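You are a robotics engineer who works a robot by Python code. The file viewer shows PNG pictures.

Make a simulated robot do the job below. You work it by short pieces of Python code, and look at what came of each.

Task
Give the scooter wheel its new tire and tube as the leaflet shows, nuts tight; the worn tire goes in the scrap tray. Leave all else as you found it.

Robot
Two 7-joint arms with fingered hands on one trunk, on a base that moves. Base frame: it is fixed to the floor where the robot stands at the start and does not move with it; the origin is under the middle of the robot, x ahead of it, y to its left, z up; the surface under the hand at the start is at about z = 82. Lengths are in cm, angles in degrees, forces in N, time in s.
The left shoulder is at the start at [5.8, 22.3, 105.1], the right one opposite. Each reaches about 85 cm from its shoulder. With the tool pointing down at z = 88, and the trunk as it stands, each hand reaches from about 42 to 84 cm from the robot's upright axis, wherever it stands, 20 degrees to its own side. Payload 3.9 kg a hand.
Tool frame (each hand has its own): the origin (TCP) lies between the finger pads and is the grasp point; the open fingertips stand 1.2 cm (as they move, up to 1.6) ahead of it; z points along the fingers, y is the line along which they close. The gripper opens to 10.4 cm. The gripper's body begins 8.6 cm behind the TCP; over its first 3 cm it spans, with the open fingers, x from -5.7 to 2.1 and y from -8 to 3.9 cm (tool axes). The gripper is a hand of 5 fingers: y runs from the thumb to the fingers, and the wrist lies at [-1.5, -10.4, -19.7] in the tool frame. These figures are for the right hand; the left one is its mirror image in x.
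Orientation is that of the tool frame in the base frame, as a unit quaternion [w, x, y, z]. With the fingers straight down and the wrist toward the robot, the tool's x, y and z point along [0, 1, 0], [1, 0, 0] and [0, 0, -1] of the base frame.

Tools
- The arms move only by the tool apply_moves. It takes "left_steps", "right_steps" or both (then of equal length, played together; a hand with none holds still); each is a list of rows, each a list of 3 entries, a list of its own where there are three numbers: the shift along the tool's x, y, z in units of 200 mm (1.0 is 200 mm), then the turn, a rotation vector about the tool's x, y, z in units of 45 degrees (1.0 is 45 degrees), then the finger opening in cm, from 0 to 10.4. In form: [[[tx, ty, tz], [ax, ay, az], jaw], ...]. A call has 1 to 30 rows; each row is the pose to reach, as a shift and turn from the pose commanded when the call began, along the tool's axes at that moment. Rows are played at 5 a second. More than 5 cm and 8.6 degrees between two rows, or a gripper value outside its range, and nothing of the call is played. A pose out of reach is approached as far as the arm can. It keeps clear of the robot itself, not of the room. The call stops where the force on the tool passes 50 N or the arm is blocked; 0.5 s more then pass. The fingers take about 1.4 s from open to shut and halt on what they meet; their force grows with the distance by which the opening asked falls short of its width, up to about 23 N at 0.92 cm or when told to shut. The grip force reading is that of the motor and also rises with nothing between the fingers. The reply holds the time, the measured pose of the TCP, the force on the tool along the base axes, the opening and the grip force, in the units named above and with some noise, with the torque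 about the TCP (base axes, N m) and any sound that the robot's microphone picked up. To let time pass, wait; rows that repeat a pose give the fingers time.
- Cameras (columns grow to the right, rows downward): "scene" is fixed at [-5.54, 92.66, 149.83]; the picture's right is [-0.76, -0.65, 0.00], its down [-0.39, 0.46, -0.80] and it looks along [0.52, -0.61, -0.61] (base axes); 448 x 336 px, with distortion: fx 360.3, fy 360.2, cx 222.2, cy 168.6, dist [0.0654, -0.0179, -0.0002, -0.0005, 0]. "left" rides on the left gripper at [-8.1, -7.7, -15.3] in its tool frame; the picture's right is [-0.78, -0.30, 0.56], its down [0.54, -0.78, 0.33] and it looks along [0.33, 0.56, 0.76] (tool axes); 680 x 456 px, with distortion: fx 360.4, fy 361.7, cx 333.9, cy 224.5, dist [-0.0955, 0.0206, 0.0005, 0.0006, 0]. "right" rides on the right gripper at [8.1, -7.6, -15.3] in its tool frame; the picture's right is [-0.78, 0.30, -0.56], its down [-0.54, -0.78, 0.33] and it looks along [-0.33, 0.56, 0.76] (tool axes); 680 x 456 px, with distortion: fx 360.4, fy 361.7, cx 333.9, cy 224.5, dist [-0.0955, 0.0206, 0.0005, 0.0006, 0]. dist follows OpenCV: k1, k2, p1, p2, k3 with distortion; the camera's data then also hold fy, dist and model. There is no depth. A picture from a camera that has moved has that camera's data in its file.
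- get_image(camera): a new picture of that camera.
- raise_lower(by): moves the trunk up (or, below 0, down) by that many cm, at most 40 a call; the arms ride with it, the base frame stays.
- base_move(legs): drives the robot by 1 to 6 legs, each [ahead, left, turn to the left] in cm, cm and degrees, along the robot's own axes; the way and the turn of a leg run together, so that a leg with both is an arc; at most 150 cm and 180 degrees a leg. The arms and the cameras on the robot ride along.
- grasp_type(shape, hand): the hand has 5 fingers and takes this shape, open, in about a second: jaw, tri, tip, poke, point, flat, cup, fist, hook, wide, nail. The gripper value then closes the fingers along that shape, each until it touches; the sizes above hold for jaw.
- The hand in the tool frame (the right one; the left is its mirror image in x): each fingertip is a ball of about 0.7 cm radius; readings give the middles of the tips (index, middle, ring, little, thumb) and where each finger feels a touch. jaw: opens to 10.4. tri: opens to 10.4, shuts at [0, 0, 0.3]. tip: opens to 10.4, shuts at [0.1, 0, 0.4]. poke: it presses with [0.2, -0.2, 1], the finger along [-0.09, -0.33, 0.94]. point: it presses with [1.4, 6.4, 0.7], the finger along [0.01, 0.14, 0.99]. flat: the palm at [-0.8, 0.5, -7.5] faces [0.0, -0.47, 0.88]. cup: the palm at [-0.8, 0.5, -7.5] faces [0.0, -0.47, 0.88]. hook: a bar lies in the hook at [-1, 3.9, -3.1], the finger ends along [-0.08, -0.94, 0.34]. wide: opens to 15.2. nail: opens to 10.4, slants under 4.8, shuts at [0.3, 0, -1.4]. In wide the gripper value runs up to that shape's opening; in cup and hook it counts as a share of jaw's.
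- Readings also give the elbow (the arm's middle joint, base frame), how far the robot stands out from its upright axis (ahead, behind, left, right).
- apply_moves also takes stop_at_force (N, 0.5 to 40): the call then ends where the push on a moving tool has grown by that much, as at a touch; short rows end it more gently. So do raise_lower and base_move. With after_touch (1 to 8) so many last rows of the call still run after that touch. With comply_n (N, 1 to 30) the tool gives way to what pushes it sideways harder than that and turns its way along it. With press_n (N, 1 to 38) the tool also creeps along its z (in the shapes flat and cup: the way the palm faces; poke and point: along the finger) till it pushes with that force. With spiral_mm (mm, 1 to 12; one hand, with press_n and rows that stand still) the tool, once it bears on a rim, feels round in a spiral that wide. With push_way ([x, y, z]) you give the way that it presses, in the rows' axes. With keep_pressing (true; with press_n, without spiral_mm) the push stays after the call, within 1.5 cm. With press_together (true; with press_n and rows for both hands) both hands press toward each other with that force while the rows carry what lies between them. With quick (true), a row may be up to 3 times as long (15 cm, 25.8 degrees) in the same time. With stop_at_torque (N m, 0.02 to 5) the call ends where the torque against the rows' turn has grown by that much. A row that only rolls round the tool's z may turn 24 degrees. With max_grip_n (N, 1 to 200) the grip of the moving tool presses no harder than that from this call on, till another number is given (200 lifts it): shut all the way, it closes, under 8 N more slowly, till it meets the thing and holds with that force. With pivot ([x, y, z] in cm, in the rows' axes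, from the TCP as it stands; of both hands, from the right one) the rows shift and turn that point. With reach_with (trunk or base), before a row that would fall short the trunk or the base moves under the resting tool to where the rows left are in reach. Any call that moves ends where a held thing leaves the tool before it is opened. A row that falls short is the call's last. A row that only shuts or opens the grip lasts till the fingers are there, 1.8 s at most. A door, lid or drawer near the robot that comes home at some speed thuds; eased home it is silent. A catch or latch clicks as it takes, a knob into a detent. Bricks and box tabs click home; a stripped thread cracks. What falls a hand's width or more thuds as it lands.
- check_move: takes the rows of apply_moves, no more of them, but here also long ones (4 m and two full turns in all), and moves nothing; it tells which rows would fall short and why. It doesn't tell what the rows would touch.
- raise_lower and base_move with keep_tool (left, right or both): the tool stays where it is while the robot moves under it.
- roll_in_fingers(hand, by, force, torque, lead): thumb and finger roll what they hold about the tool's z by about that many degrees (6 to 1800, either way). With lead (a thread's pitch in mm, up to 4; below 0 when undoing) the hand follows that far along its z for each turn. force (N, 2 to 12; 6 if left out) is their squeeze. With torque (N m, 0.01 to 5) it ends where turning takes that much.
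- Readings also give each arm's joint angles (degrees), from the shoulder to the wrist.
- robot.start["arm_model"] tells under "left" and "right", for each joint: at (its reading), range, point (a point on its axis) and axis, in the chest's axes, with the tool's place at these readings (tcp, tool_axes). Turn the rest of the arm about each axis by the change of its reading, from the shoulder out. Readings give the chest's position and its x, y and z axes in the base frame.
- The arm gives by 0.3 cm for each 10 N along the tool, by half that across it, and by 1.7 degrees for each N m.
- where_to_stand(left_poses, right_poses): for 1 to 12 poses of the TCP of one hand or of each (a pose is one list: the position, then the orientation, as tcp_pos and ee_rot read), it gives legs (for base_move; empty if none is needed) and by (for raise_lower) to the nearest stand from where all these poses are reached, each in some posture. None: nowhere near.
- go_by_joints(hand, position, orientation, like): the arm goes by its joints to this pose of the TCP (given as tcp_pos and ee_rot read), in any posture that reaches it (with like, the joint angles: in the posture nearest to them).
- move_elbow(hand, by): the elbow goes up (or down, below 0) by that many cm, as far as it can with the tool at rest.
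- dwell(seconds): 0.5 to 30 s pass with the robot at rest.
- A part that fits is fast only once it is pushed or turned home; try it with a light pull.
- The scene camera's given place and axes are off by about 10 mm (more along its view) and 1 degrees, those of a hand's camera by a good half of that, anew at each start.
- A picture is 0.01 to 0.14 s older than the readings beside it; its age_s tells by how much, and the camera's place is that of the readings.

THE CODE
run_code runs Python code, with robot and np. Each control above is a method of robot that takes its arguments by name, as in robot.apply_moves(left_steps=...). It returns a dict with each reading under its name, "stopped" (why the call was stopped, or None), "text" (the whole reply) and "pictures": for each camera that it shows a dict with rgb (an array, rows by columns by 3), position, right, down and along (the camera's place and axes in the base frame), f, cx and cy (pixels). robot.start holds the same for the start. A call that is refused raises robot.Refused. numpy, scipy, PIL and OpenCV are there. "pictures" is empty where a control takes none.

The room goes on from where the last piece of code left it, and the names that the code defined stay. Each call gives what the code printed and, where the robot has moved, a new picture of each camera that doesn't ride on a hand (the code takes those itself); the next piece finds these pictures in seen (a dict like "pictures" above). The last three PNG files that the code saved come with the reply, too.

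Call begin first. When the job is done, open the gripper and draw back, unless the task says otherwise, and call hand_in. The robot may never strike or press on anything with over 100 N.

Request:
begin()

```text
The code runs in /workdir/runs/start0.
time: 0.0
left_tcp_pos: [37.9, 35.24, 112.53]
left_ee_rot: [0.0, 0.706, 0.708, 0.0]
left_wrist_force: [-0.3, -1.0, -0.2]
left_wrist_torque: [0.01, 0.02, 0.0]
left_gripper_width: 10.36
left_gripper_force: 0.1
left_shape: jaw
left_fingertips: [[-0.53, 5.77, 0.26], [1.14, 5.88, 0.37], [2.77, 6.0, 0.08], [4.27, 5.77, -1.85], [0.0, -5.93, 0.19]]
left_joint angles: [19.4, 112.9, 31.6, 114.4, 109.5, -83.9, 34.7]
left_elbow: [5.0, 51.99, 118.91]
right_tcp_pos: [43.54, -1.19, 111.27]
right_ee_rot: [0.001, 0.707, 0.707, 0.0]
right_wrist_force: [-0.1, 0.5, -1.0]
right_wrist_torque: [0.02, -0.04, -0.02]
right_gripper_width: 10.37
right_gripper_force: 0.1
right_shape: jaw
right_fingertips: [[0.59, 5.74, 0.33], [-1.1, 5.93, 0.37], [-2.77, 5.87, 0.04], [-4.3, 5.75, -1.93], [-0.05, -5.95, 0.23]]
right_joint angles: [143.9, 21.5, -91.0, 103.0, -83.0, 90.1, -98.6]
right_elbow: [28.18, -32.11, 126.48]
trunk travel left (down, up): [-17.5, 21.6]
robot x, y, heading: [-0.12, -0.41, 0.2]
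stands out: [51.2, 42.4, 60.0, 37.9]
chest position: [1.89, 0.17, 105.62]
chest axes: [[0.9859, -0.0003, -0.1673], [0.0, 1.0, -0.0015], [0.1673, 0.0015, 0.9859]]
at 0 s; pictures: scene
```

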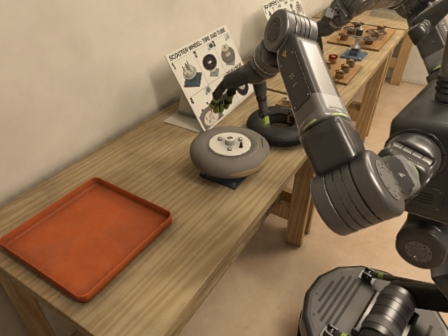

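```python
from PIL import Image
import numpy as np
print(robot.start.keys())
def sv(p,name,scale=1):
    im=Image.fromarray(p['rgb'])
    if scale!=1: im=im.resize((int(im.width*scale),int(im.height*scale)),Image.LANCZOS)
    im.save(name)
for c in ['scene','left','right']:
    r=robot.get_image(camera=c)
    p=r['pictures'][c]
    print(c,{k:v for k,v in p.items() if k!='rgb'})
    sv(p,c+'.png',2 if c!='scene' else 3)
print(r['text'])
print(robot.start['arm_model'])
```

```text
dict_keys(['stopped', 'text', 'time', 'left_tcp_pos', 'left_ee_rot', 'left_wrist_force', 'left_wrist_torque', 'left_gripper_width', 'left_gripper_force', 'left_shape', 'left_fingertips', 'left_joint angles', 'left_elbow', 'right_tcp_pos', 'right_ee_rot', 'right_wrist_force', 'right_wrist_torque', 'right_gripper_width', 'right_gripper_force', 'right_shape', 'right_fingertips', 'right_joint angles', 'right_elbow', 'trunk travel left (down, up)', 'robot x, y, heading', 'stands out', 'chest position', 'chest axes', 'pictures', 'arm_model'])
scene {'position': array([ -5.54,  92.66, 149.83]), 'right': array([-0.7609, -0.6488,  0.    ]), 'down': array([-0.3931,  0.461 , -0.7956]), 'along': array([ 0.5162, -0.6054, -0.6058]), 'f': 360.3, 'cx': 222.2, 'cy': 168.6, 'fy': 360.2, 'dist': array([ 0.0654, -0.0179, -0.0002, -0.0005,  0.    ]), 'model': 'radial', 'age_s': 0.13}
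left {'position': array([ 30.14,  27.08, 127.87]), 'right': array([-0.2949, -0.7771, -0.5559]), 'down': array([-0.7774,  0.5335, -0.3333]), 'along': array([ 0.5555,  0.3338, -0.7615]), 'f': 360.4, 'cx': 333.9, 'cy': 224.5, 'fy': 361.7, 'dist': array([-0.0955,  0.0206,  0.0005,  0.0006,  0.    ]), 'model': 'radial', 'age_s': 0.117}
right {'position': array([ 35.96,   6.89, 126.4 ]), 'right': array([ 0.2962, -0.7762,  0.5567]), 'down': array([-0.7778, -0.5343, -0.3311]), 'along': array([ 0.5543, -0.335 , -0.7619]), 'f': 360.4, 'cx': 333.9, 'cy': 224.5, 'fy': 361.7, 'dist': array([-0.0955,  0.0206,  0.0005,  0.0006,  0.    ]), 'model': 'radial', 'age_s': 0.127}
taken
{'left': {'at': [19.43, 112.92, 31.6, 114.36, 109.5, -83.93, 34.74], 'range': [[-66.0, 170.0], [-23.0, 147.0], [-147.0, 147.0], [2.0, 144.0], [-164.0, 164.0], [-115.0, 115.0], [-172.0, 172.0]], 'point': [[3.91, 15.2, 0.07], [3.91, 22.15, 0.08], [2.63, 31.19, 3.71], [0.93, 51.89, 13.64], [7.4, 47.92, 19.96], [20.54, 36.27, 30.67], [24.53, 36.28, 26.89]], 'axis': [[0.0003, -1.0, -0.0015], [0.9428, -0.0003, 0.3334], [0.1301, -0.9204, -0.3686], [0.7555, 0.3328, -0.5644], [-0.6386, 0.5664, -0.5209], [-0.3901, -0.8218, -0.4154], [-0.7271, -0.0018, 0.6865]], 'slides': [False, False, False, False, False, False, False], 'tcp': [34.14, 34.81, 12.97], 'tool_axes': [[-0.0014, 1.0, 0.0012], [0.9859, 0.0011, 0.1675], [0.1675, 0.0015, -0.9859]]}, 'right': {'at': [143.88, 21.55, -90.98, 103.02, -83.01, 90.11, -98.55], 'range': [[-66.0, 170.0], [-23.0, 147.0], [-147.0, 147.0], [2.0, 144.0], [-164.0, 164.0], [-115.0, 115.0], [-172.0, 172.0]], 'point': [[3.92, -15.51, 0.03], [3.92, -22.46, 0.02], [9.3, -26.08, 7.4], [22.33, -32.67, 25.2], [24.47, -23.4, 27.88], [26.54, -3.07, 30.17], [30.53, -3.06, 26.39]], 'axis': [[0.0003, -1.0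, -0.0015], [0.8082, 0.0011, -0.5889], [0.5478, -0.3683, 0.7512], [-0.8044, 0.0148, 0.5939], [0.1005, 0.9887, 0.1115], [-0.6791, 0.1501, -0.7185], [0.7269, 0.0016, -0.6867]], 'slides': [False, False, False, False, False, False, False], 'tcp': [40.13, -1.53, 12.47], 'tool_axes': [[-0.0002, 1.0, 0.0021], [0.9859, -0.0002, 0.1673], [0.1673, 0.0021, -0.9859]]}}
at 0 s; pictures: scene.png, left.png, right.png
```

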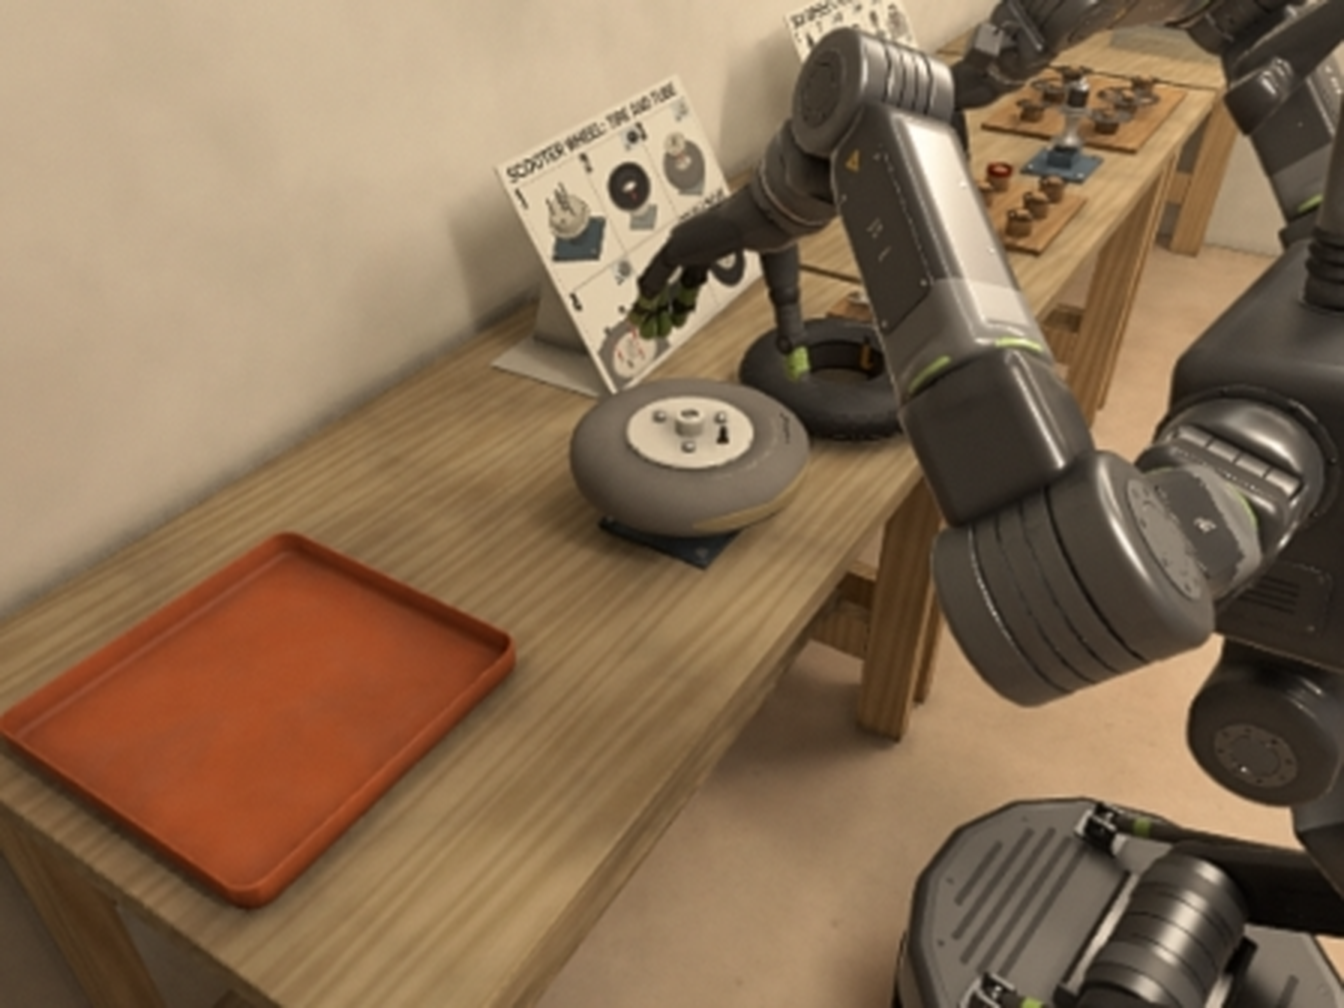

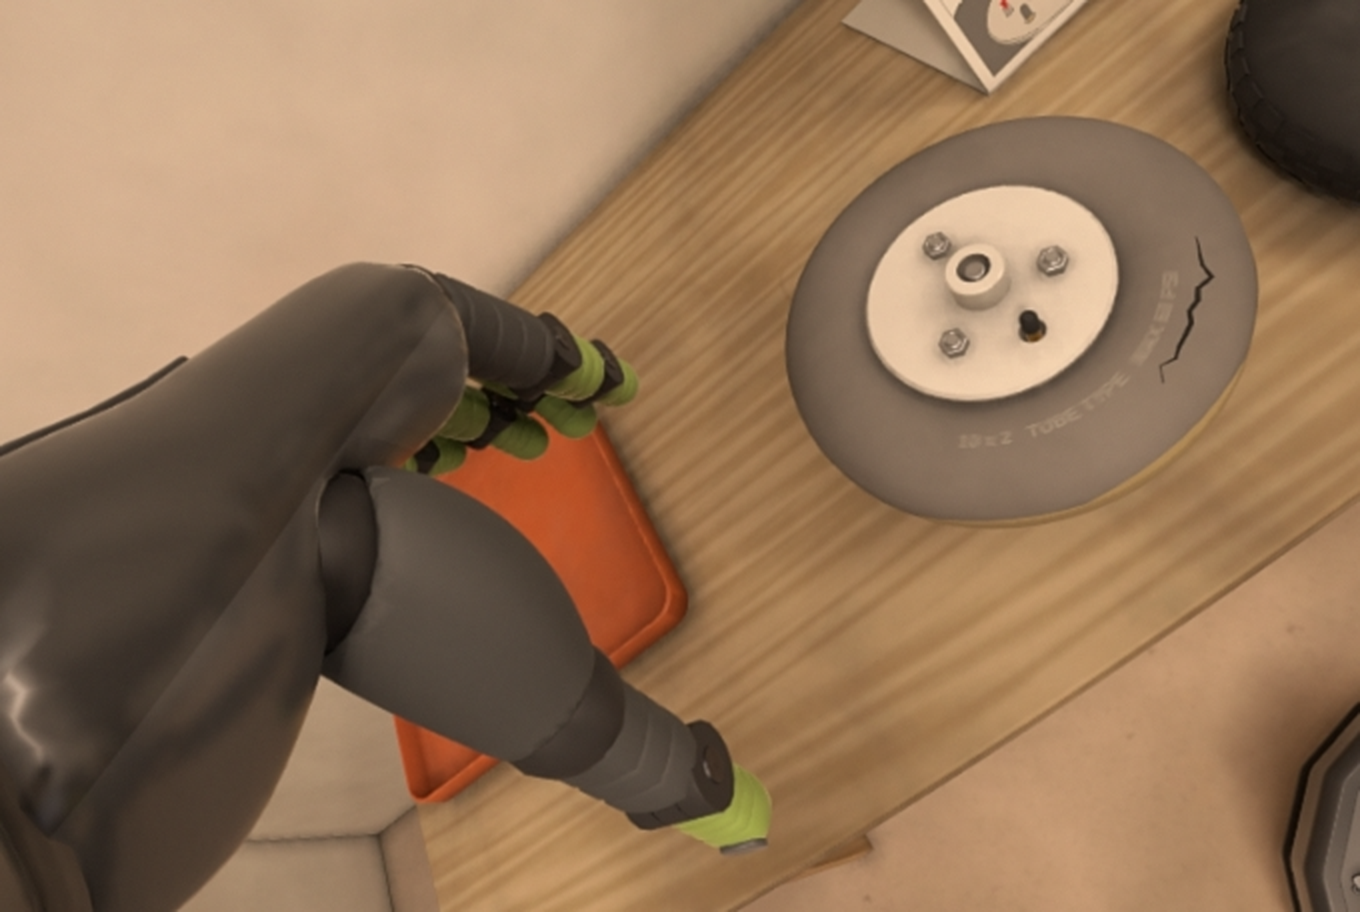

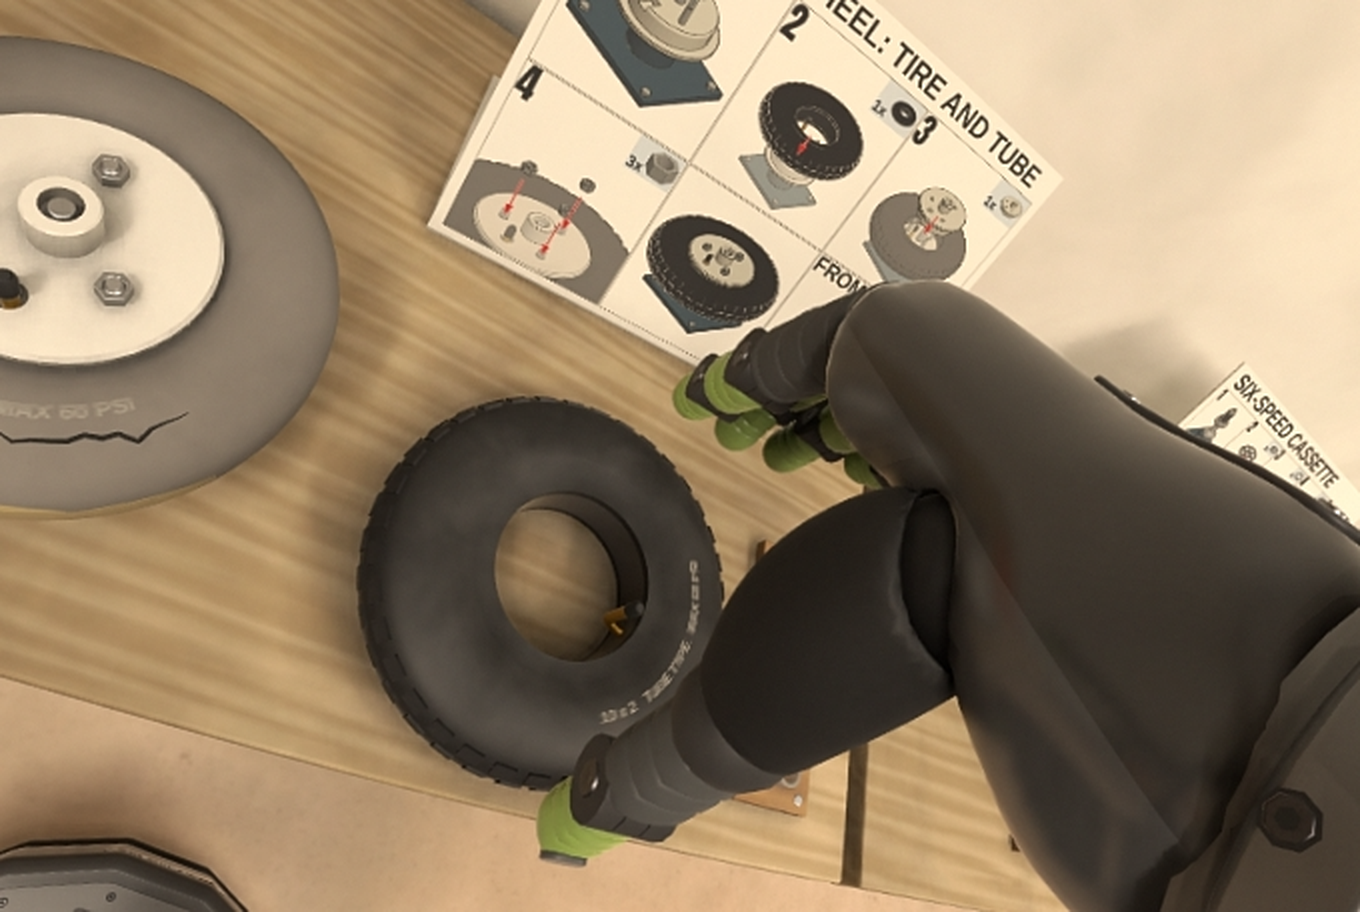

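```python
import cv2, time
from scipy.spatial.transform import Rotation as Rot, Slerp
np.set_printoptions(precision=2,suppress=True,linewidth=160)
S={'r':robot.start}
def upd(r):
    if 'left_tcp_pos' in r: S['r']=r
    return r
def q2R(q): return Rot.from_quat([q[1],q[2],q[3],q[0]]).as_matrix()
def R2q(R):
    q=Rot.from_matrix(R).as_quat(); return [q[3],q[0],q[1],q[2]]
def pose(h):
    r=S['r']; return np.array(r[h+'_tcp_pos'],float), q2R(r[h+'_ee_rot'])
def Kof(p): return np.array([[p['f'],0,p['cx']],[0,p['fy'],p['cy']],[0,0,1.]])
def Rof(p): return np.stack([p['right'],p['down'],p['along']],1)
def ray(p,u,v):
    n=cv2.undistortPoints(np.array([[[u,v]]],float),Kof(p),np.array(p['dist']))[0,0]
    d=Rof(p)@np.array([n[0],n[1],1]); return np.array(p['position'],float),d/np.linalg.norm(d)
def onz(p,u,v,z):
    o,d=ray(p,u,v); return o+d*(z-o[2])/d[2]
def proj(p,X):
    X=np.atleast_2d(np.array(X,float)); Xc=(X-p['position'])@Rof(p)
    uv,_=cv2.projectPoints(Xc,np.zeros(3),np.zeros(3),Kof(p),np.array(p['dist'])); return uv[:,0]
def tri(obs):
    A=np.zeros((3,3));b=np.zeros(3);rs=[]
    for p,u,v in obs:
        o,d=ray(p,u,v); M=np.eye(3)-np.outer(d,d); A+=M;b+=M@o; rs.append((o,M))
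    X=np.linalg.solve(A,b); return X,[round(float(np.linalg.norm(M@(X-o))),2) for o,M in rs]
PIC={}
def pic(c,name=None,scale=2,save=True):
    p=robot.get_image(camera=c)['pictures'][c]
    name=name or c
    PIC[name]=p
    if save: sv(p,name+'.png',scale)
    return p
def crop(p,box,name,scale=4):
    im=Image.fromarray(p['rgb']).crop(box); im=im.resize((int(im.width*scale),int(im.height*scale)),Image.BICUBIC); im.save(name)
L0=pic('left','L0',save=False);R0=pic('right','R0',save=False);S0=pic('scene','S0',save=False)
print('hub',tri([(L0,973/2,268/2),(R0,61/2,204/2),(S0,689/3,413/3)]))
print('nut a',tri([(L0,1053/2,258/2),(R0,113/2,288/2)]))
print('nut b',tri([(L0,936/2,243/2),(R0,110/2,168/2)]))
print('valve',tri([(L0,1029/2,319/2),(R0,5/2,277/2)]))
print('leaflet corner',tri([(L0,990/2,92/2),(R0,429/2,227/2),(S0,612/3,395/3)]))
print('leaflet top right',tri([(R0,1062/2,180/2),(S0,677/3,75/3)]))
print('tire center',onz(R0,570/2,578/2,86))
for uv in [(285,533),(515,640),(250,905),(0,722)]: print('tray',onz(S0,uv[0]/3,uv[1]/3,84))
print('edge',onz(L0,740/2,910/2,82),onz(L0,1358/2,500/2,82),onz(R0,0,680/2,82),onz(R0,850/2,888/2,82))
```

```text
hub (array([52.2 , 22.52, 93.55]), [1.28, 0.55, 1.29])
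nut a (array([50.1 , 18.89, 94.88]), [0.4, 0.4])
nut b (array([54.85, 22.62, 94.84]), [0.45, 0.45])
valve (array([47.83, 21.61, 95.39]), [0.31, 0.31])
leaflet corner (array([72.76, 11.51, 82.06]), [1.22, 0.41, 0.95])
leaflet top right (array([ 92.48, -24.45, 107.87]), [1.06, 1.06])
tire center [52.83 -7.74 86.  ]
tray [75.77 54.08 84.  ]
tray [48.1 49.9 84. ]
tray [43.13 78.53 84.  ]
tray [72.07 81.89 84.  ]
edge [30.59 53.83 82.  ] [36.55 12.54 82.  ] [35.48 15.04 82.  ] [ 43.55 -40.29  82.  ]
at 0 s; pictures: none, as the robot has not moved
```

```python
JAW={'left':10.4,'right':10.4}
RD=np.array([[0,1,0],[1,0,0],[0,0,-1.]]).T  # tool down
def Rz(a): return Rot.from_euler('z',a,degrees=True).as_matrix()
def Ry(a): return Rot.from_euler('y',a,degrees=True).as_matrix()
def Rx(a): return Rot.from_euler('x',a,degrees=True).as_matrix()
def rows_to(h,pos,R=None,jaw=None,step=2.5,astep=6,n=None,start=None):
    p0,R0=start or pose(h)
    if R is None: R=R0
    if pos is None: pos=p0
    d=R0.T@(np.array(pos,float)-p0); rv=Rot.from_matrix(R0.T@R).as_rotvec(degrees=True)
    if n is None: n=max(1,int(np.ceil(max(np.linalg.norm(d)/step,np.linalg.norm(rv)/astep))))
    j=JAW[h] if jaw is None else jaw
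    return [[list(d*k/n/20),list(rv*k/n/45),float(j)] for k in range(1,n+1)]
def brief(r,h):
    print(h,'t',r.get('time'),'pos',r[h+'_tcp_pos'],'q',r[h+'_ee_rot'],'F',r[h+'_wrist_force'],'T',r[h+'_wrist_torque'],'w',r[h+'_gripper_width'],'gf',r[h+'_gripper_force'],'stop',r['stopped'])
    known=('time','left_','right_','trunk travel','robot x','stands out','chest ')
    for l in r['text'].split('\n'):
        if not l.startswith(known) or 'touch' in l or 'mean' in l: print('   >>',l)
def goto(h,pos,R=None,jaw=None,step=2.5,astep=6,quiet=False,hold=0,**kw):
    rows=rows_to(h,pos,R,jaw,step,astep)
    if len(rows)+hold>30:
        n=len(rows)
        p0,R0=pose(h); 
        if R is None: R=R0
        if pos is None: pos=p0
        f=25/n
        Rm=R0@Rot.from_rotvec(Rot.from_matrix(R0.T@R).as_rotvec()*f).as_matrix()
        r=goto(h,p0+(np.array(pos)-p0)*f*0.999,Rm,jaw,step*1.01,astep*1.01,True,0,**kw)
        if r['stopped']: 
            brief(r,h); return r
        return goto(h,pos,R,jaw,step,astep,quiet,hold,**kw)
    rows=rows+[rows[-1]]*hold
    if jaw is not None: JAW[h]=jaw
    r=upd(robot.apply_moves(**{h+'_steps':rows},**kw))
    if not quiet or r['stopped']: brief(r,h)
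    return r
def chk(h,pos,R=None):
    rows=rows_to(h,pos,R,None,n=10)
    r=robot.check_move(**{h+'_steps':rows}); print(r['text']); return r
CAM={'right':(np.array([8.1,-7.6,-15.3]),np.array([[-0.78,0.30,-0.56],[-0.54,-0.78,0.33],[-0.33,0.56,0.76]]).T),
     'left':(np.array([-8.1,-7.7,-15.3]),np.array([[-0.78,-0.30,0.56],[0.54,-0.78,0.33],[0.33,0.56,0.76]]).T)}
for h,P in (('left',L0),('right',R0)):
    p,R=pose(h); CAM[h]=(R.T@(P['position']-p),R.T@Rof(P)); print(CAM[h])
Rt=Ry(-35)@RD
chk('right',[58,-14,112],Rt)
```

```text
(array([ -8.14,  -7.78, -15.34]), array([[-0.78,  0.54,  0.33],
       [-0.3 , -0.78,  0.56],
       [ 0.56,  0.33,  0.76]]))
(array([  8.06,  -7.56, -15.15]), array([[-0.78, -0.53, -0.33],
       [ 0.3 , -0.78,  0.55],
       [-0.56,  0.33,  0.76]]))
every row is in reach
right fingertips at the last pose, as now bent (base frame): [[62.9, -13.5, 115.0], [63.1, -15.2, 115.0], [62.9, -16.9, 115.3], [61.6, -18.4, 116.8], [53.3, -14.1, 108.4]]
at 0 s; pictures: scene
```

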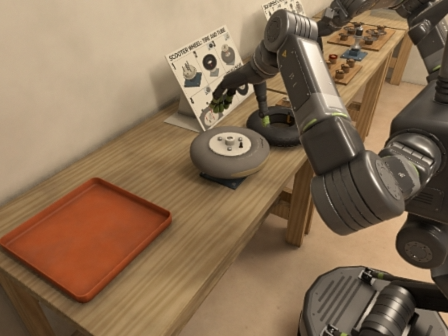

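```python
r=goto('right',[60,-18,110],Rz(10)@Ry(-25)@RD)
print(r['right_joint angles'])
p=pic('right','R1')
```

```text
right t 3.4 pos [59.93, -18.11, 109.83] q [0.14, 0.627, 0.748, 0.167] F [0.3, -0.2, 0.1] T [-0.02, 0.02, -0.02] w 10.37 gf 0.0 stop None
   >> right joints allow a turn about the tool's z of: [320.0, -30.0]
[130.9, 50.8, -96.8, 106.1, -113.9, 59.7, -124.7]
at 3 s; pictures: scene, R1.png
```

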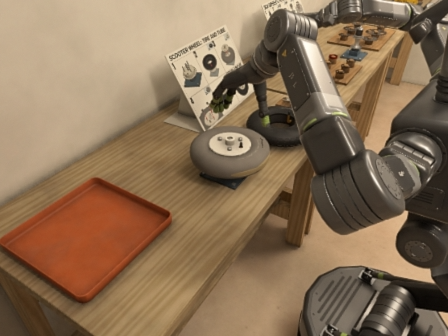

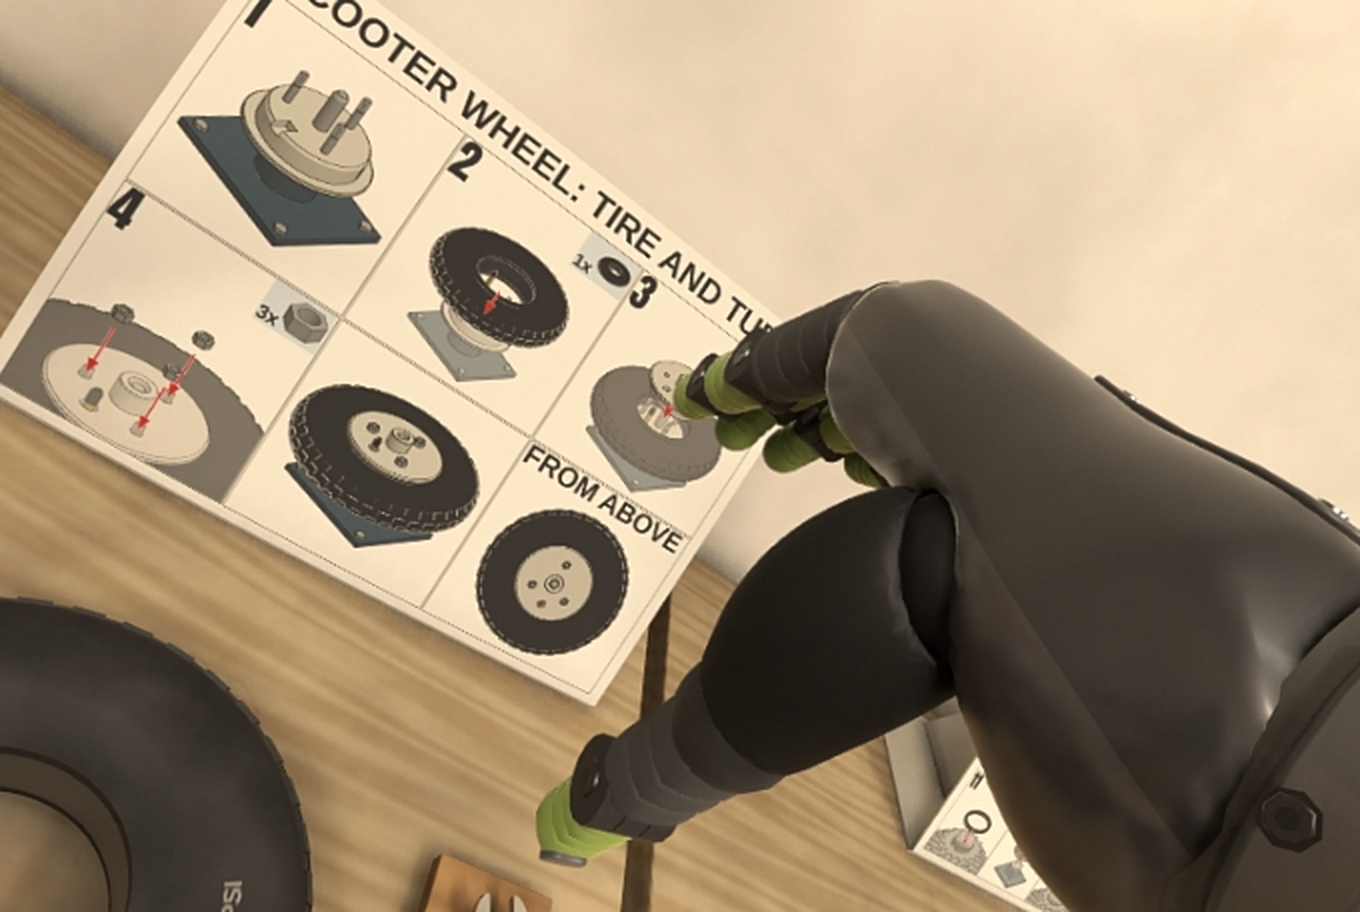

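```python
crop(PIC['R1'],(0,0,260,260),'a.png',5)
r=goto('right',[69,-24,108],Rz(10)@Ry(-25)@RD)
p=pic('right','R2')
```

```text
right t 4.8 pos [68.98, -24.02, 108.09] q [0.139, 0.629, 0.747, 0.165] F [-0.2, 0.8, -0.4] T [0.05, -0.02, 0.01] w 10.37 gf 0.1 stop None
   >> right joints allow a turn about the tool's z of: [120.0, -10.0]
at 5 s; pictures: scene, a.png, R2.png
```

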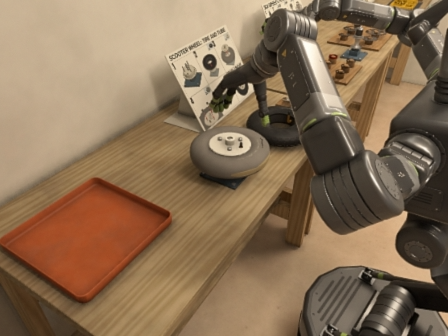

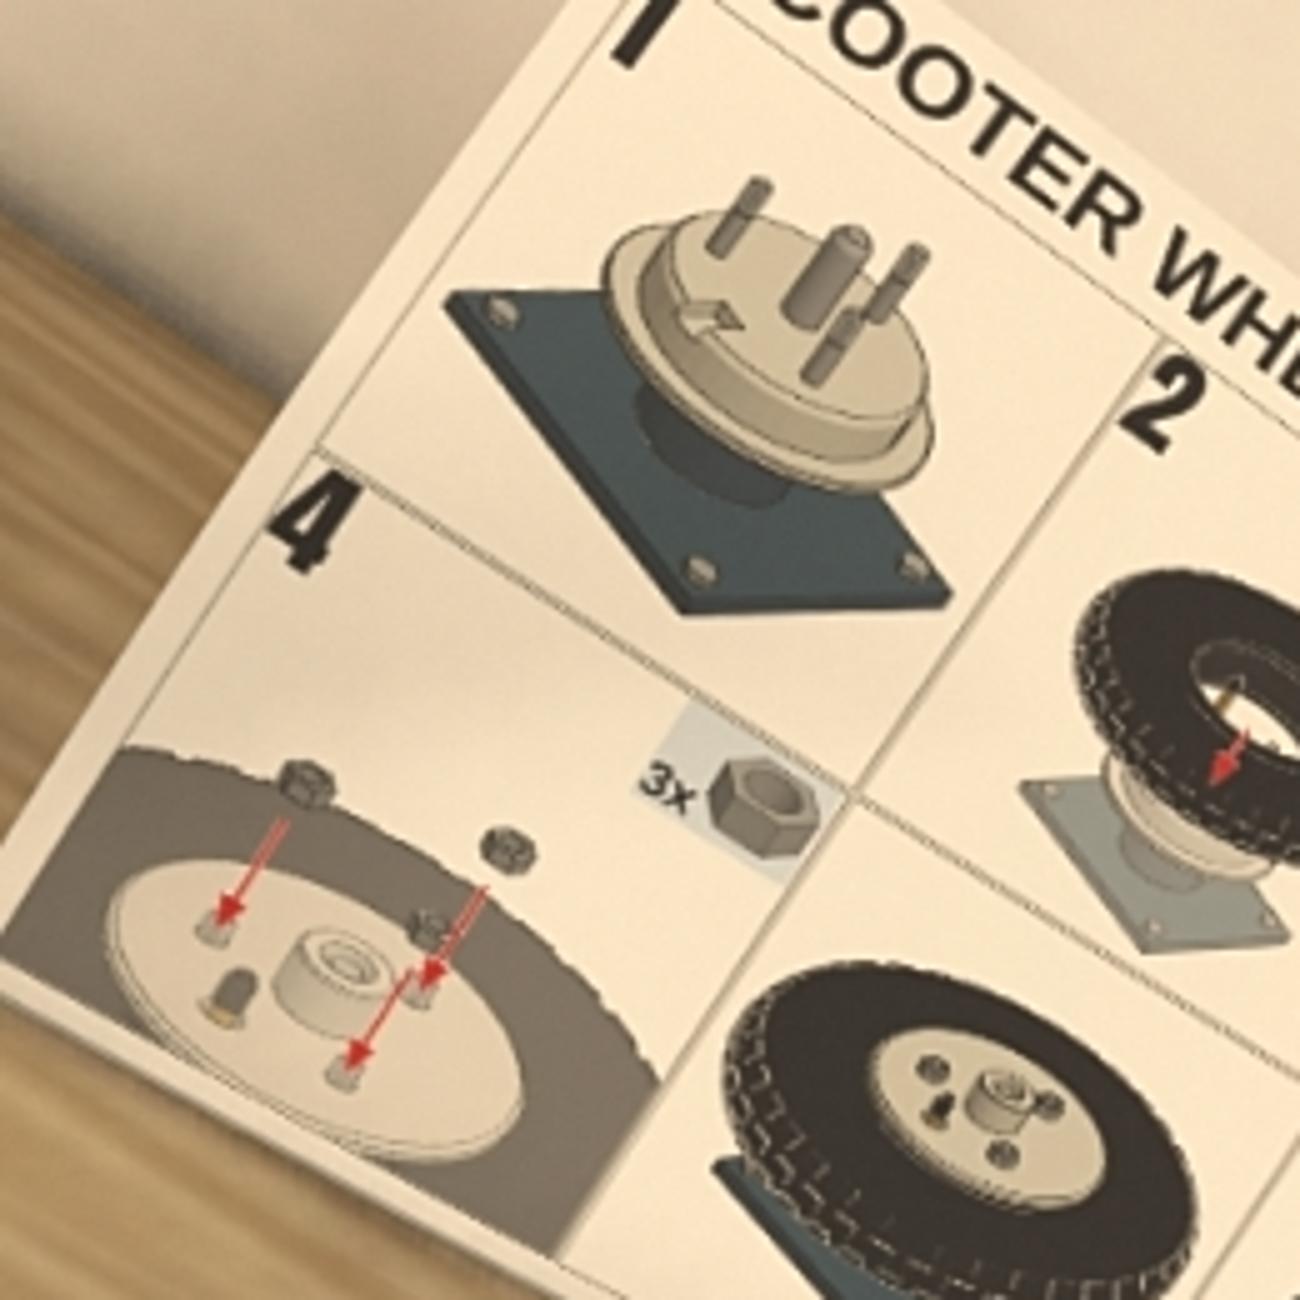

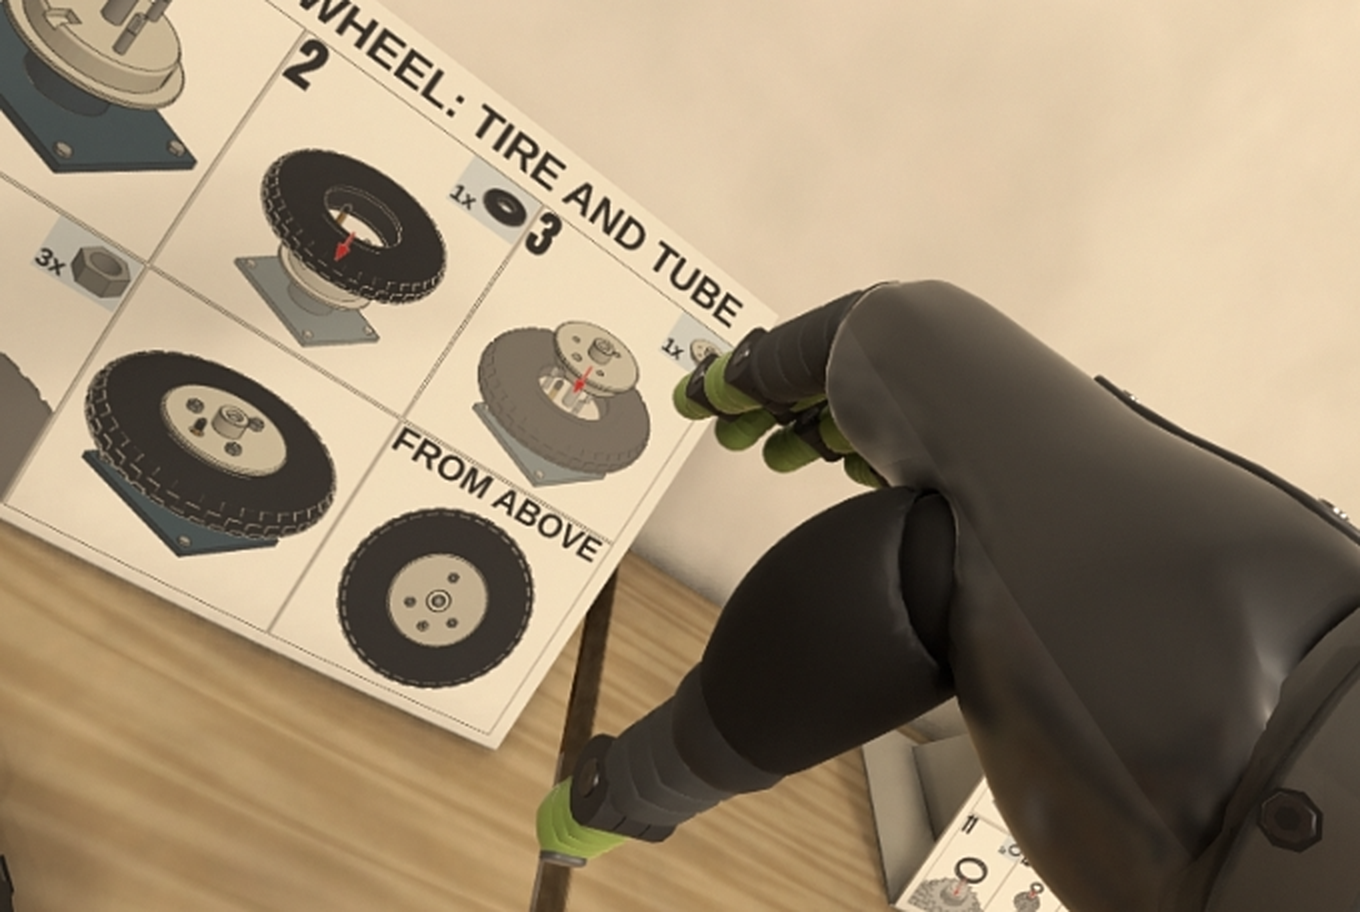

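```python
crop(PIC['R2'],(110,60,350,270),'a.png',5)
r=goto('right',[46,-34,103],RD)
print(r['right_joint angles'])
p=pic('right','R3')
```

```text
right t 8.3 pos [46.14, -34.0, 103.0] q [-0.003, 0.705, 0.709, -0.001] F [-0.6, -0.3, 0.5] T [0.02, -0.01, 0.0] w 10.37 gf 0.0 stop None
   >> right joints allow a turn about the tool's z of: [140.0, -20.0]
[134.0, 75.2, -95.7, 115.1, -93.4, 83.3, -140.1]
at 8 s; pictures: scene, a.png, R3.png
```

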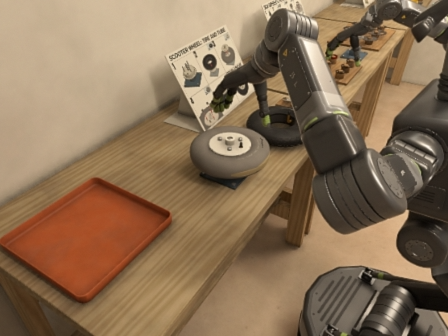

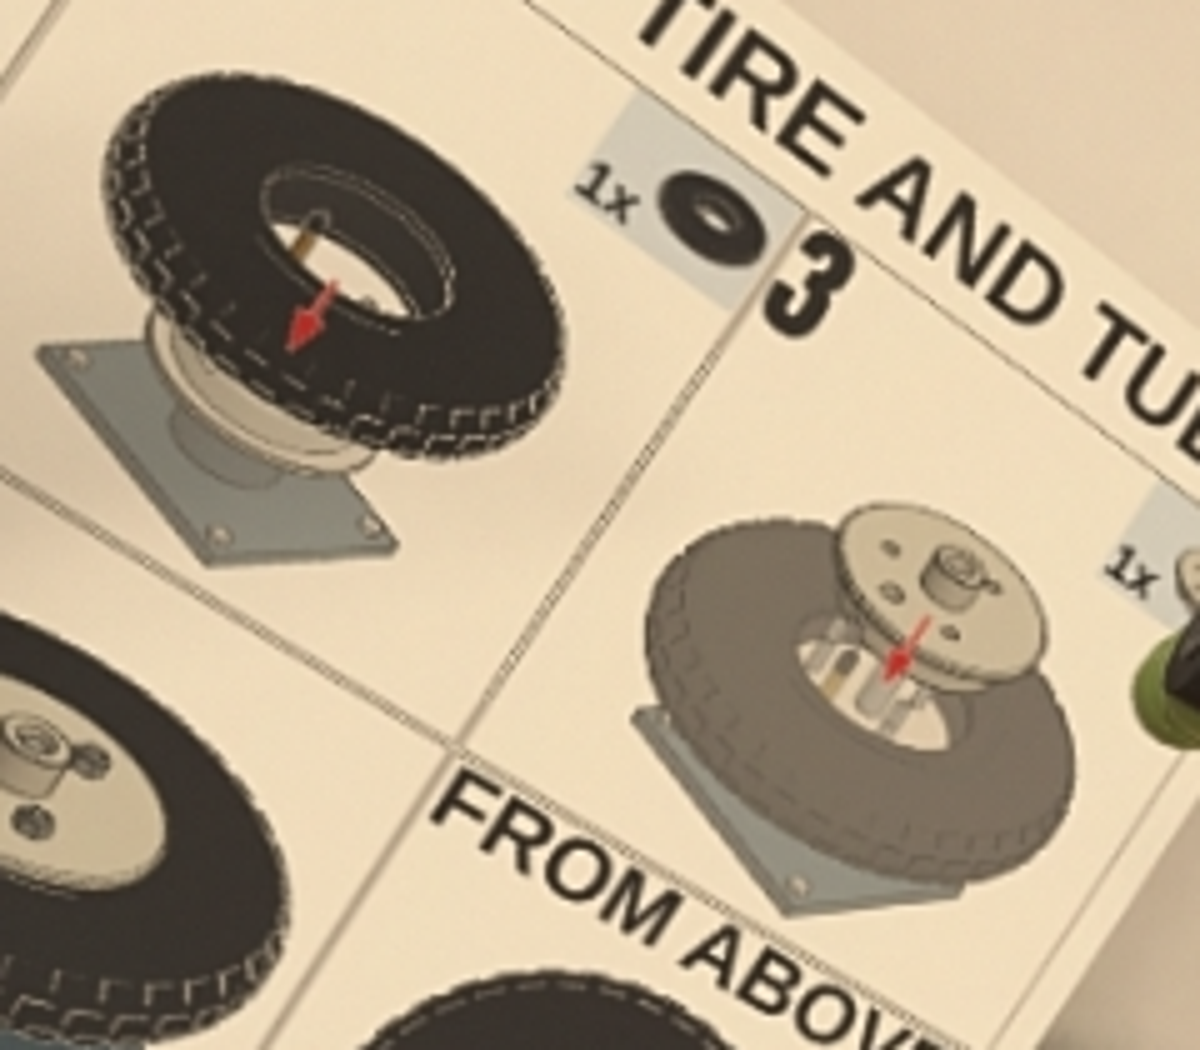

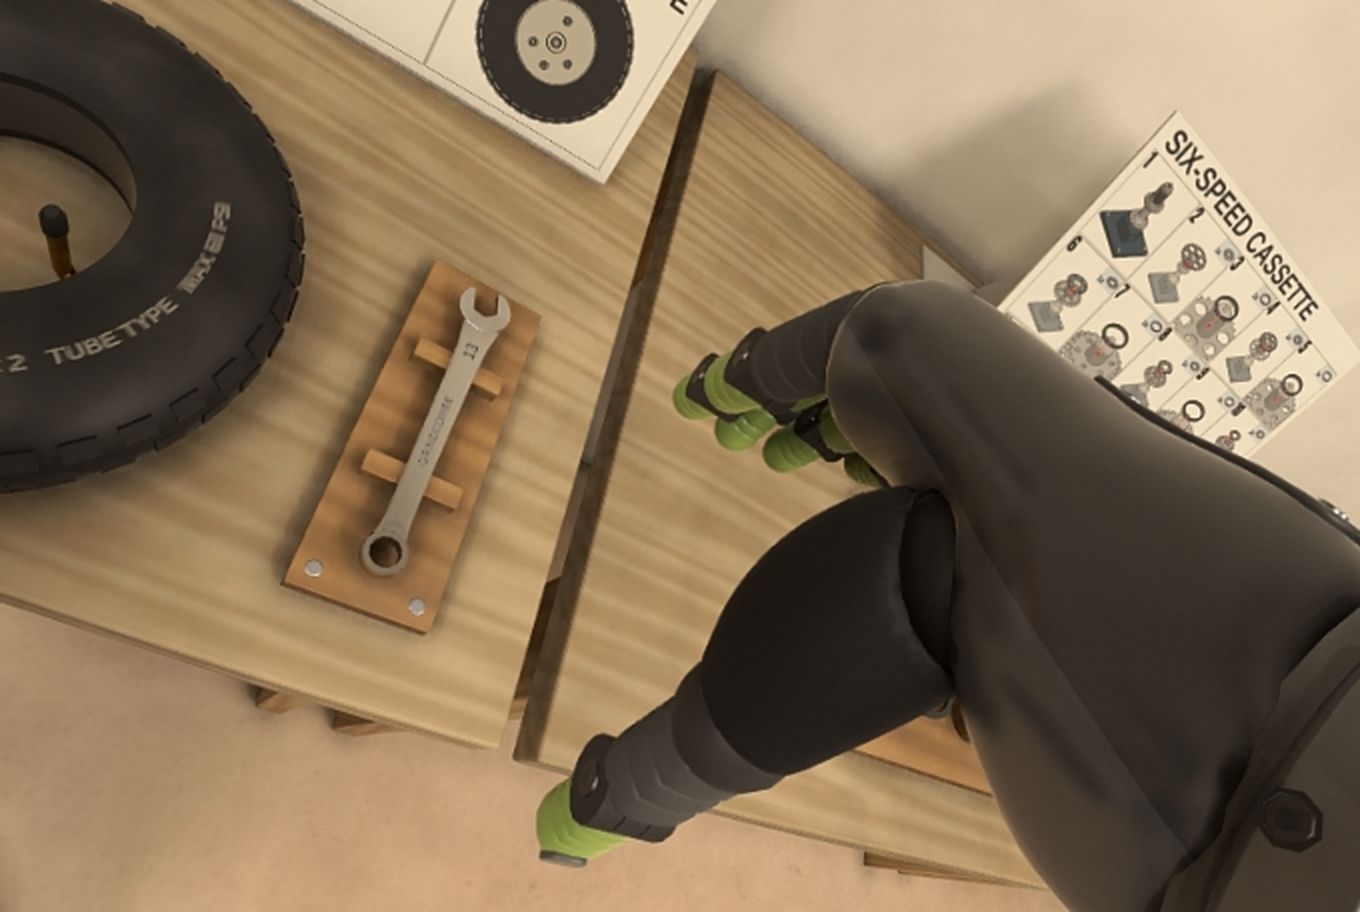

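```python
np.set_printoptions(precision=3,suppress=True,linewidth=160)
for i in range(4):
    r=robot.get_image(camera='right'); p=r['pictures']['right']; print(p['position'],p['along'],p['right'],list(r.keys()))
for i in range(4):
    r=upd(robot.dwell(seconds=0.5)); print(r['right_tcp_pos'],r['right_ee_rot'],r['right_joint angles'])
print(r['text'])
print(r.keys())
```

```text
[ 38.48 -26.02 118.22] [ 0.552 -0.33  -0.766] [ 0.305 -0.775  0.553] ['stopped', 'text', 'taken', 'pictures']
[ 38.48 -26.02 118.22] [ 0.552 -0.33  -0.766] [ 0.305 -0.775  0.553] ['stopped', 'text', 'taken', 'pictures']
[ 38.48 -26.02 118.22] [ 0.552 -0.33  -0.766] [ 0.305 -0.775  0.553] ['stopped', 'text', 'taken', 'pictures']
[ 38.48 -26.02 118.22] [ 0.552 -0.33  -0.766] [ 0.305 -0.775  0.553] ['stopped', 'text', 'taken', 'pictures']
[46.14, -34.0, 103.0] [-0.003, 0.705, 0.709, -0.001] [134.0, 75.2, -95.7, 115.1, -93.4, 83.3, -140.1]
[46.14, -34.01, 103.0] [-0.003, 0.705, 0.709, -0.001] [134.0, 75.2, -95.7, 115.1, -93.4, 83.3, -140.1]
[46.14, -34.01, 103.0] [-0.003, 0.705, 0.709, -0.001] [134.0, 75.2, -95.7, 115.1, -93.4, 83.3, -140.1]
[46.14, -34.01, 103.0] [-0.003, 0.705, 0.709, -0.001] [134.0, 75.2, -95.7, 115.1, -93.4, 83.3, -140.1]
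time: 10.3
left_tcp_pos: [37.72, 35.04, 112.67]
left_ee_rot: [0.0, 0.706, 0.708, 0.0]
left_wrist_force: [-0.5, 0.2, 0.2]
left_mean force: [0.29, 0.02, -0.08]
left_wrist_torque: [0.0, 0.0, 0.01]
left_gripper_width: 10.36
left_gripper_force: 0.1
left_shape: jaw
left_fingertips: [[-0.53, 5.77, 0.26], [1.14, 5.88, 0.37], [2.77, 6.0, 0.08], [4.27, 5.77, -1.85], [0.0, -5.93, 0.19]]
left_joint angles: [19.0, 112.5, 31.1, 114.8, 108.9, -83.5, 34.9]
left_elbow: [4.83, 52.23, 119.07]
right_tcp_pos: [46.14, -34.01, 103.0]
right_ee_rot: [-0.003, 0.705, 0.709, -0.001]
right_wrist_force: [-0.1, -0.1, 0.6]
right_mean force: [-0.12, 0.0, 0.24]
right_wrist_torque: [0.01, -0.03, -0.01]
right_gripper_width: 10.37
right_gripper_force: 0.1
right_shape: jaw
right_fingertips: [[0.59, 5.74, 0.33], [-1.1, 5.93, 0.37], [-2.77, 5.87, 0.04], [-4.3, 5.75, -1.93], [-0.05, -5.95, 0.23]]
right_joint angles: [134.0, 75.2, -95.7, 115.1, -93.4, 83.3, -140.1]
right_elbow: [14.24, -53.73, 111.38]
trunk travel left (down, up): [-17.9, 21.2]
robot x, y, heading: [-0.12, -0.41, 0.2]
stands out: [53.7, 42.3, 60.0, 60.3]
chest position: [1.77, -0.01, 106.2]
chest axes: [[0.987, 0.0, -0.1605], [0.0, 1.0, 0.0], [0.1605, 0.0, 0.987]]
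dict_keys(['stopped', 'text', 'time', 'left_tcp_pos', 'left_ee_rot', 'left_wrist_force', 'left_mean force', 'left_wrist_torque', 'left_gripper_width', 'left_gripper_force', 'left_shape', 'left_fingertips', 'left_joint angles', 'left_elbow', 'right_tcp_pos', 'right_ee_rot', 'right_wrist_force', 'right_mean force', 'right_wrist_torque', 'right_gripper_width', 'right_gripper_force', 'right_shape', 'right_fingertips', 'right_joint angles', 'right_elbow', 'trunk travel left (down, up)', 'robot x, y, heading', 'stands out', 'chest position', 'chest axes', 'pictures'])
at 10 s; pictures: scene
```

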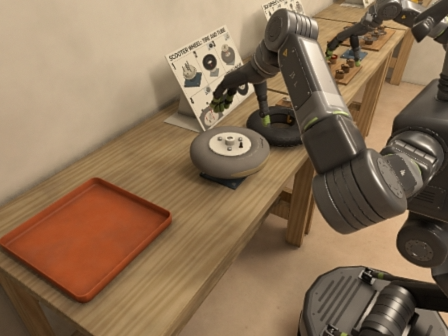

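```python
from scipy.optimize import least_squares
AM=robot.start['arm_model']
def fk(h,q,chest=None):
    m=AM[h]; r=S['r']
    cp,cR=chest or (np.array(r['chest position']),np.array(r['chest axes']).T)
    R=np.eye(3);t=np.zeros(3);pts=[]
    for i in range(7):
        a=np.array(m['axis'][i]);a=a/np.linalg.norm(a);p=np.array(m['point'][i])
        pts.append(cp+cR@(R@p+t))
        Ri=Rot.from_rotvec(a*np.radians(q[i]-m['at'][i])).as_matrix()
        t=t+R@(p-Ri@p); R=R@Ri
    return cp+cR@(R@np.array(m['tcp'])+t), cR@R@np.array(m['tool_axes']).T, pts
for h in ('left','right'):
    p,R,pts=fk(h,S['r'][h+'_joint angles']); print(p,R2q(R),pts[3],S['r'][h+'_elbow'],pts[5])
def ik(h,pos,R,q0,chest=None,w=0.002):
    rg=np.array(AM[h]['range']); mid=rg.mean(1); half=(rg[:,1]-rg[:,0])/2
    def f(q):
        p,Rr,_=fk(h,q,chest)
        return np.r_[p-pos,Rot.from_matrix(Rr@R.T).as_rotvec(degrees=True)*0.3,0.05*((q-mid)/half)**4,w*(q-q0)]
    s=least_squares(f,np.clip(q0,rg[:,0]+1,rg[:,1]-1),bounds=(rg[:,0],rg[:,1]))
    return s.x,np.linalg.norm(s.fun[:6])
CAL={'left':[],'right':[]}
def shot(h,name=None,save=False):
    r=upd(robot.dwell(seconds=0.5))
    p=pic(h,name or 'tmp',save=save); p['tcp']=pose(h); p['hand']=h
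    return p
views=[([40,33,108],RD),([46,34,104],Rz(-20)@RD),([50,36,106],Rz(-40)@RD),([52,30,110],Rz(-40)@Ry(-15)@RD),([54,22,110],Rz(-25)@Ry(-20)@RD),([50,20,110],Rz(-10)@Ry(-10)@RD),([48,28,104],Rz(10)@RD),([52,30,106],Rz(0)@Rx(-15)@RD),([48,28,106],Rz(-15)@Rx(12)@RD)]
for pos,R in views:
    r=goto('left',pos,R,quiet=True)
    if r['stopped']: break
    p=shot('left'); CAL['left'].append(p); print(p['tcp'][0],S['r']['left_joint angles'])
def sheet(ps,name,cols=3,s=0.7):
    w,hh=int(680*s),int(456*s); rows=(len(ps)+cols-1)//cols
    im=Image.new('RGB',(w*cols,hh*rows))
    for i,p in enumerate(ps): im.paste(Image.fromarray(p['rgb']).resize((w,hh)),((i%cols)*w,(i//cols)*hh))
    im.save(name)
sheet(CAL['left'],'sheet.png')
```

```text
[ 37.777  34.872 112.88 ] [np.float64(1.5072085903228635e-05), np.float64(0.7064615120214391), np.float64(0.7077510520611778), np.float64(0.0007616505170444083)] [  5.029  51.986 119.292] [4.83, 52.23, 119.07] [ 27.312  36.333 132.595]
[ 46.094 -34.217 103.083] [np.float64(-0.003419846910024357), np.float64(0.7051463528271862), np.float64(0.7090521315018627), np.float64(-0.0014144095215780467)] [ 14.206 -53.644 111.248] [14.24, -53.73, 111.38] [ 35.799 -35.836 122.874]
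[ 39.89  32.98 108.03] [13.5, 113.0, 28.8, 120.2, 104.0, -75.4, 40.4]
[ 46.21  34.04 104.04] [-3.0, 112.4, 31.2, 109.2, 110.3, -62.1, 10.7]
[ 49.91  35.94 105.95] [-16.8, 117.1, 40.4, 89.9, 129.2, -66.5, -24.6]
[ 51.97  30.05 109.91] [-16.5, 116.2, 44.4, 95.6, 131.1, -52.8, -19.5]
[ 54.    21.8  110.16] [-9.1, 129.9, 33.5, 108.7, 111.6, -30.9, 20.1]
[ 49.95  19.99 110.12] [-5.0, 138.1, 36.2, 113.1, 104.9, -46.0, 47.6]
[ 47.99  28.07 103.93] [-4.4, 134.0, 28.5, 115.8, 99.8, -57.5, 60.9]
[ 52.08  29.93 105.92] [-12.3, 123.1, 35.0, 101.2, 114.2, -53.6, 35.3]
[ 48.1   28.1  105.99] [-5.7, 130.4, 34.3, 113.3, 102.9, -58.2, 29.8]
at 28 s; pictures: scene, sheet.png
```

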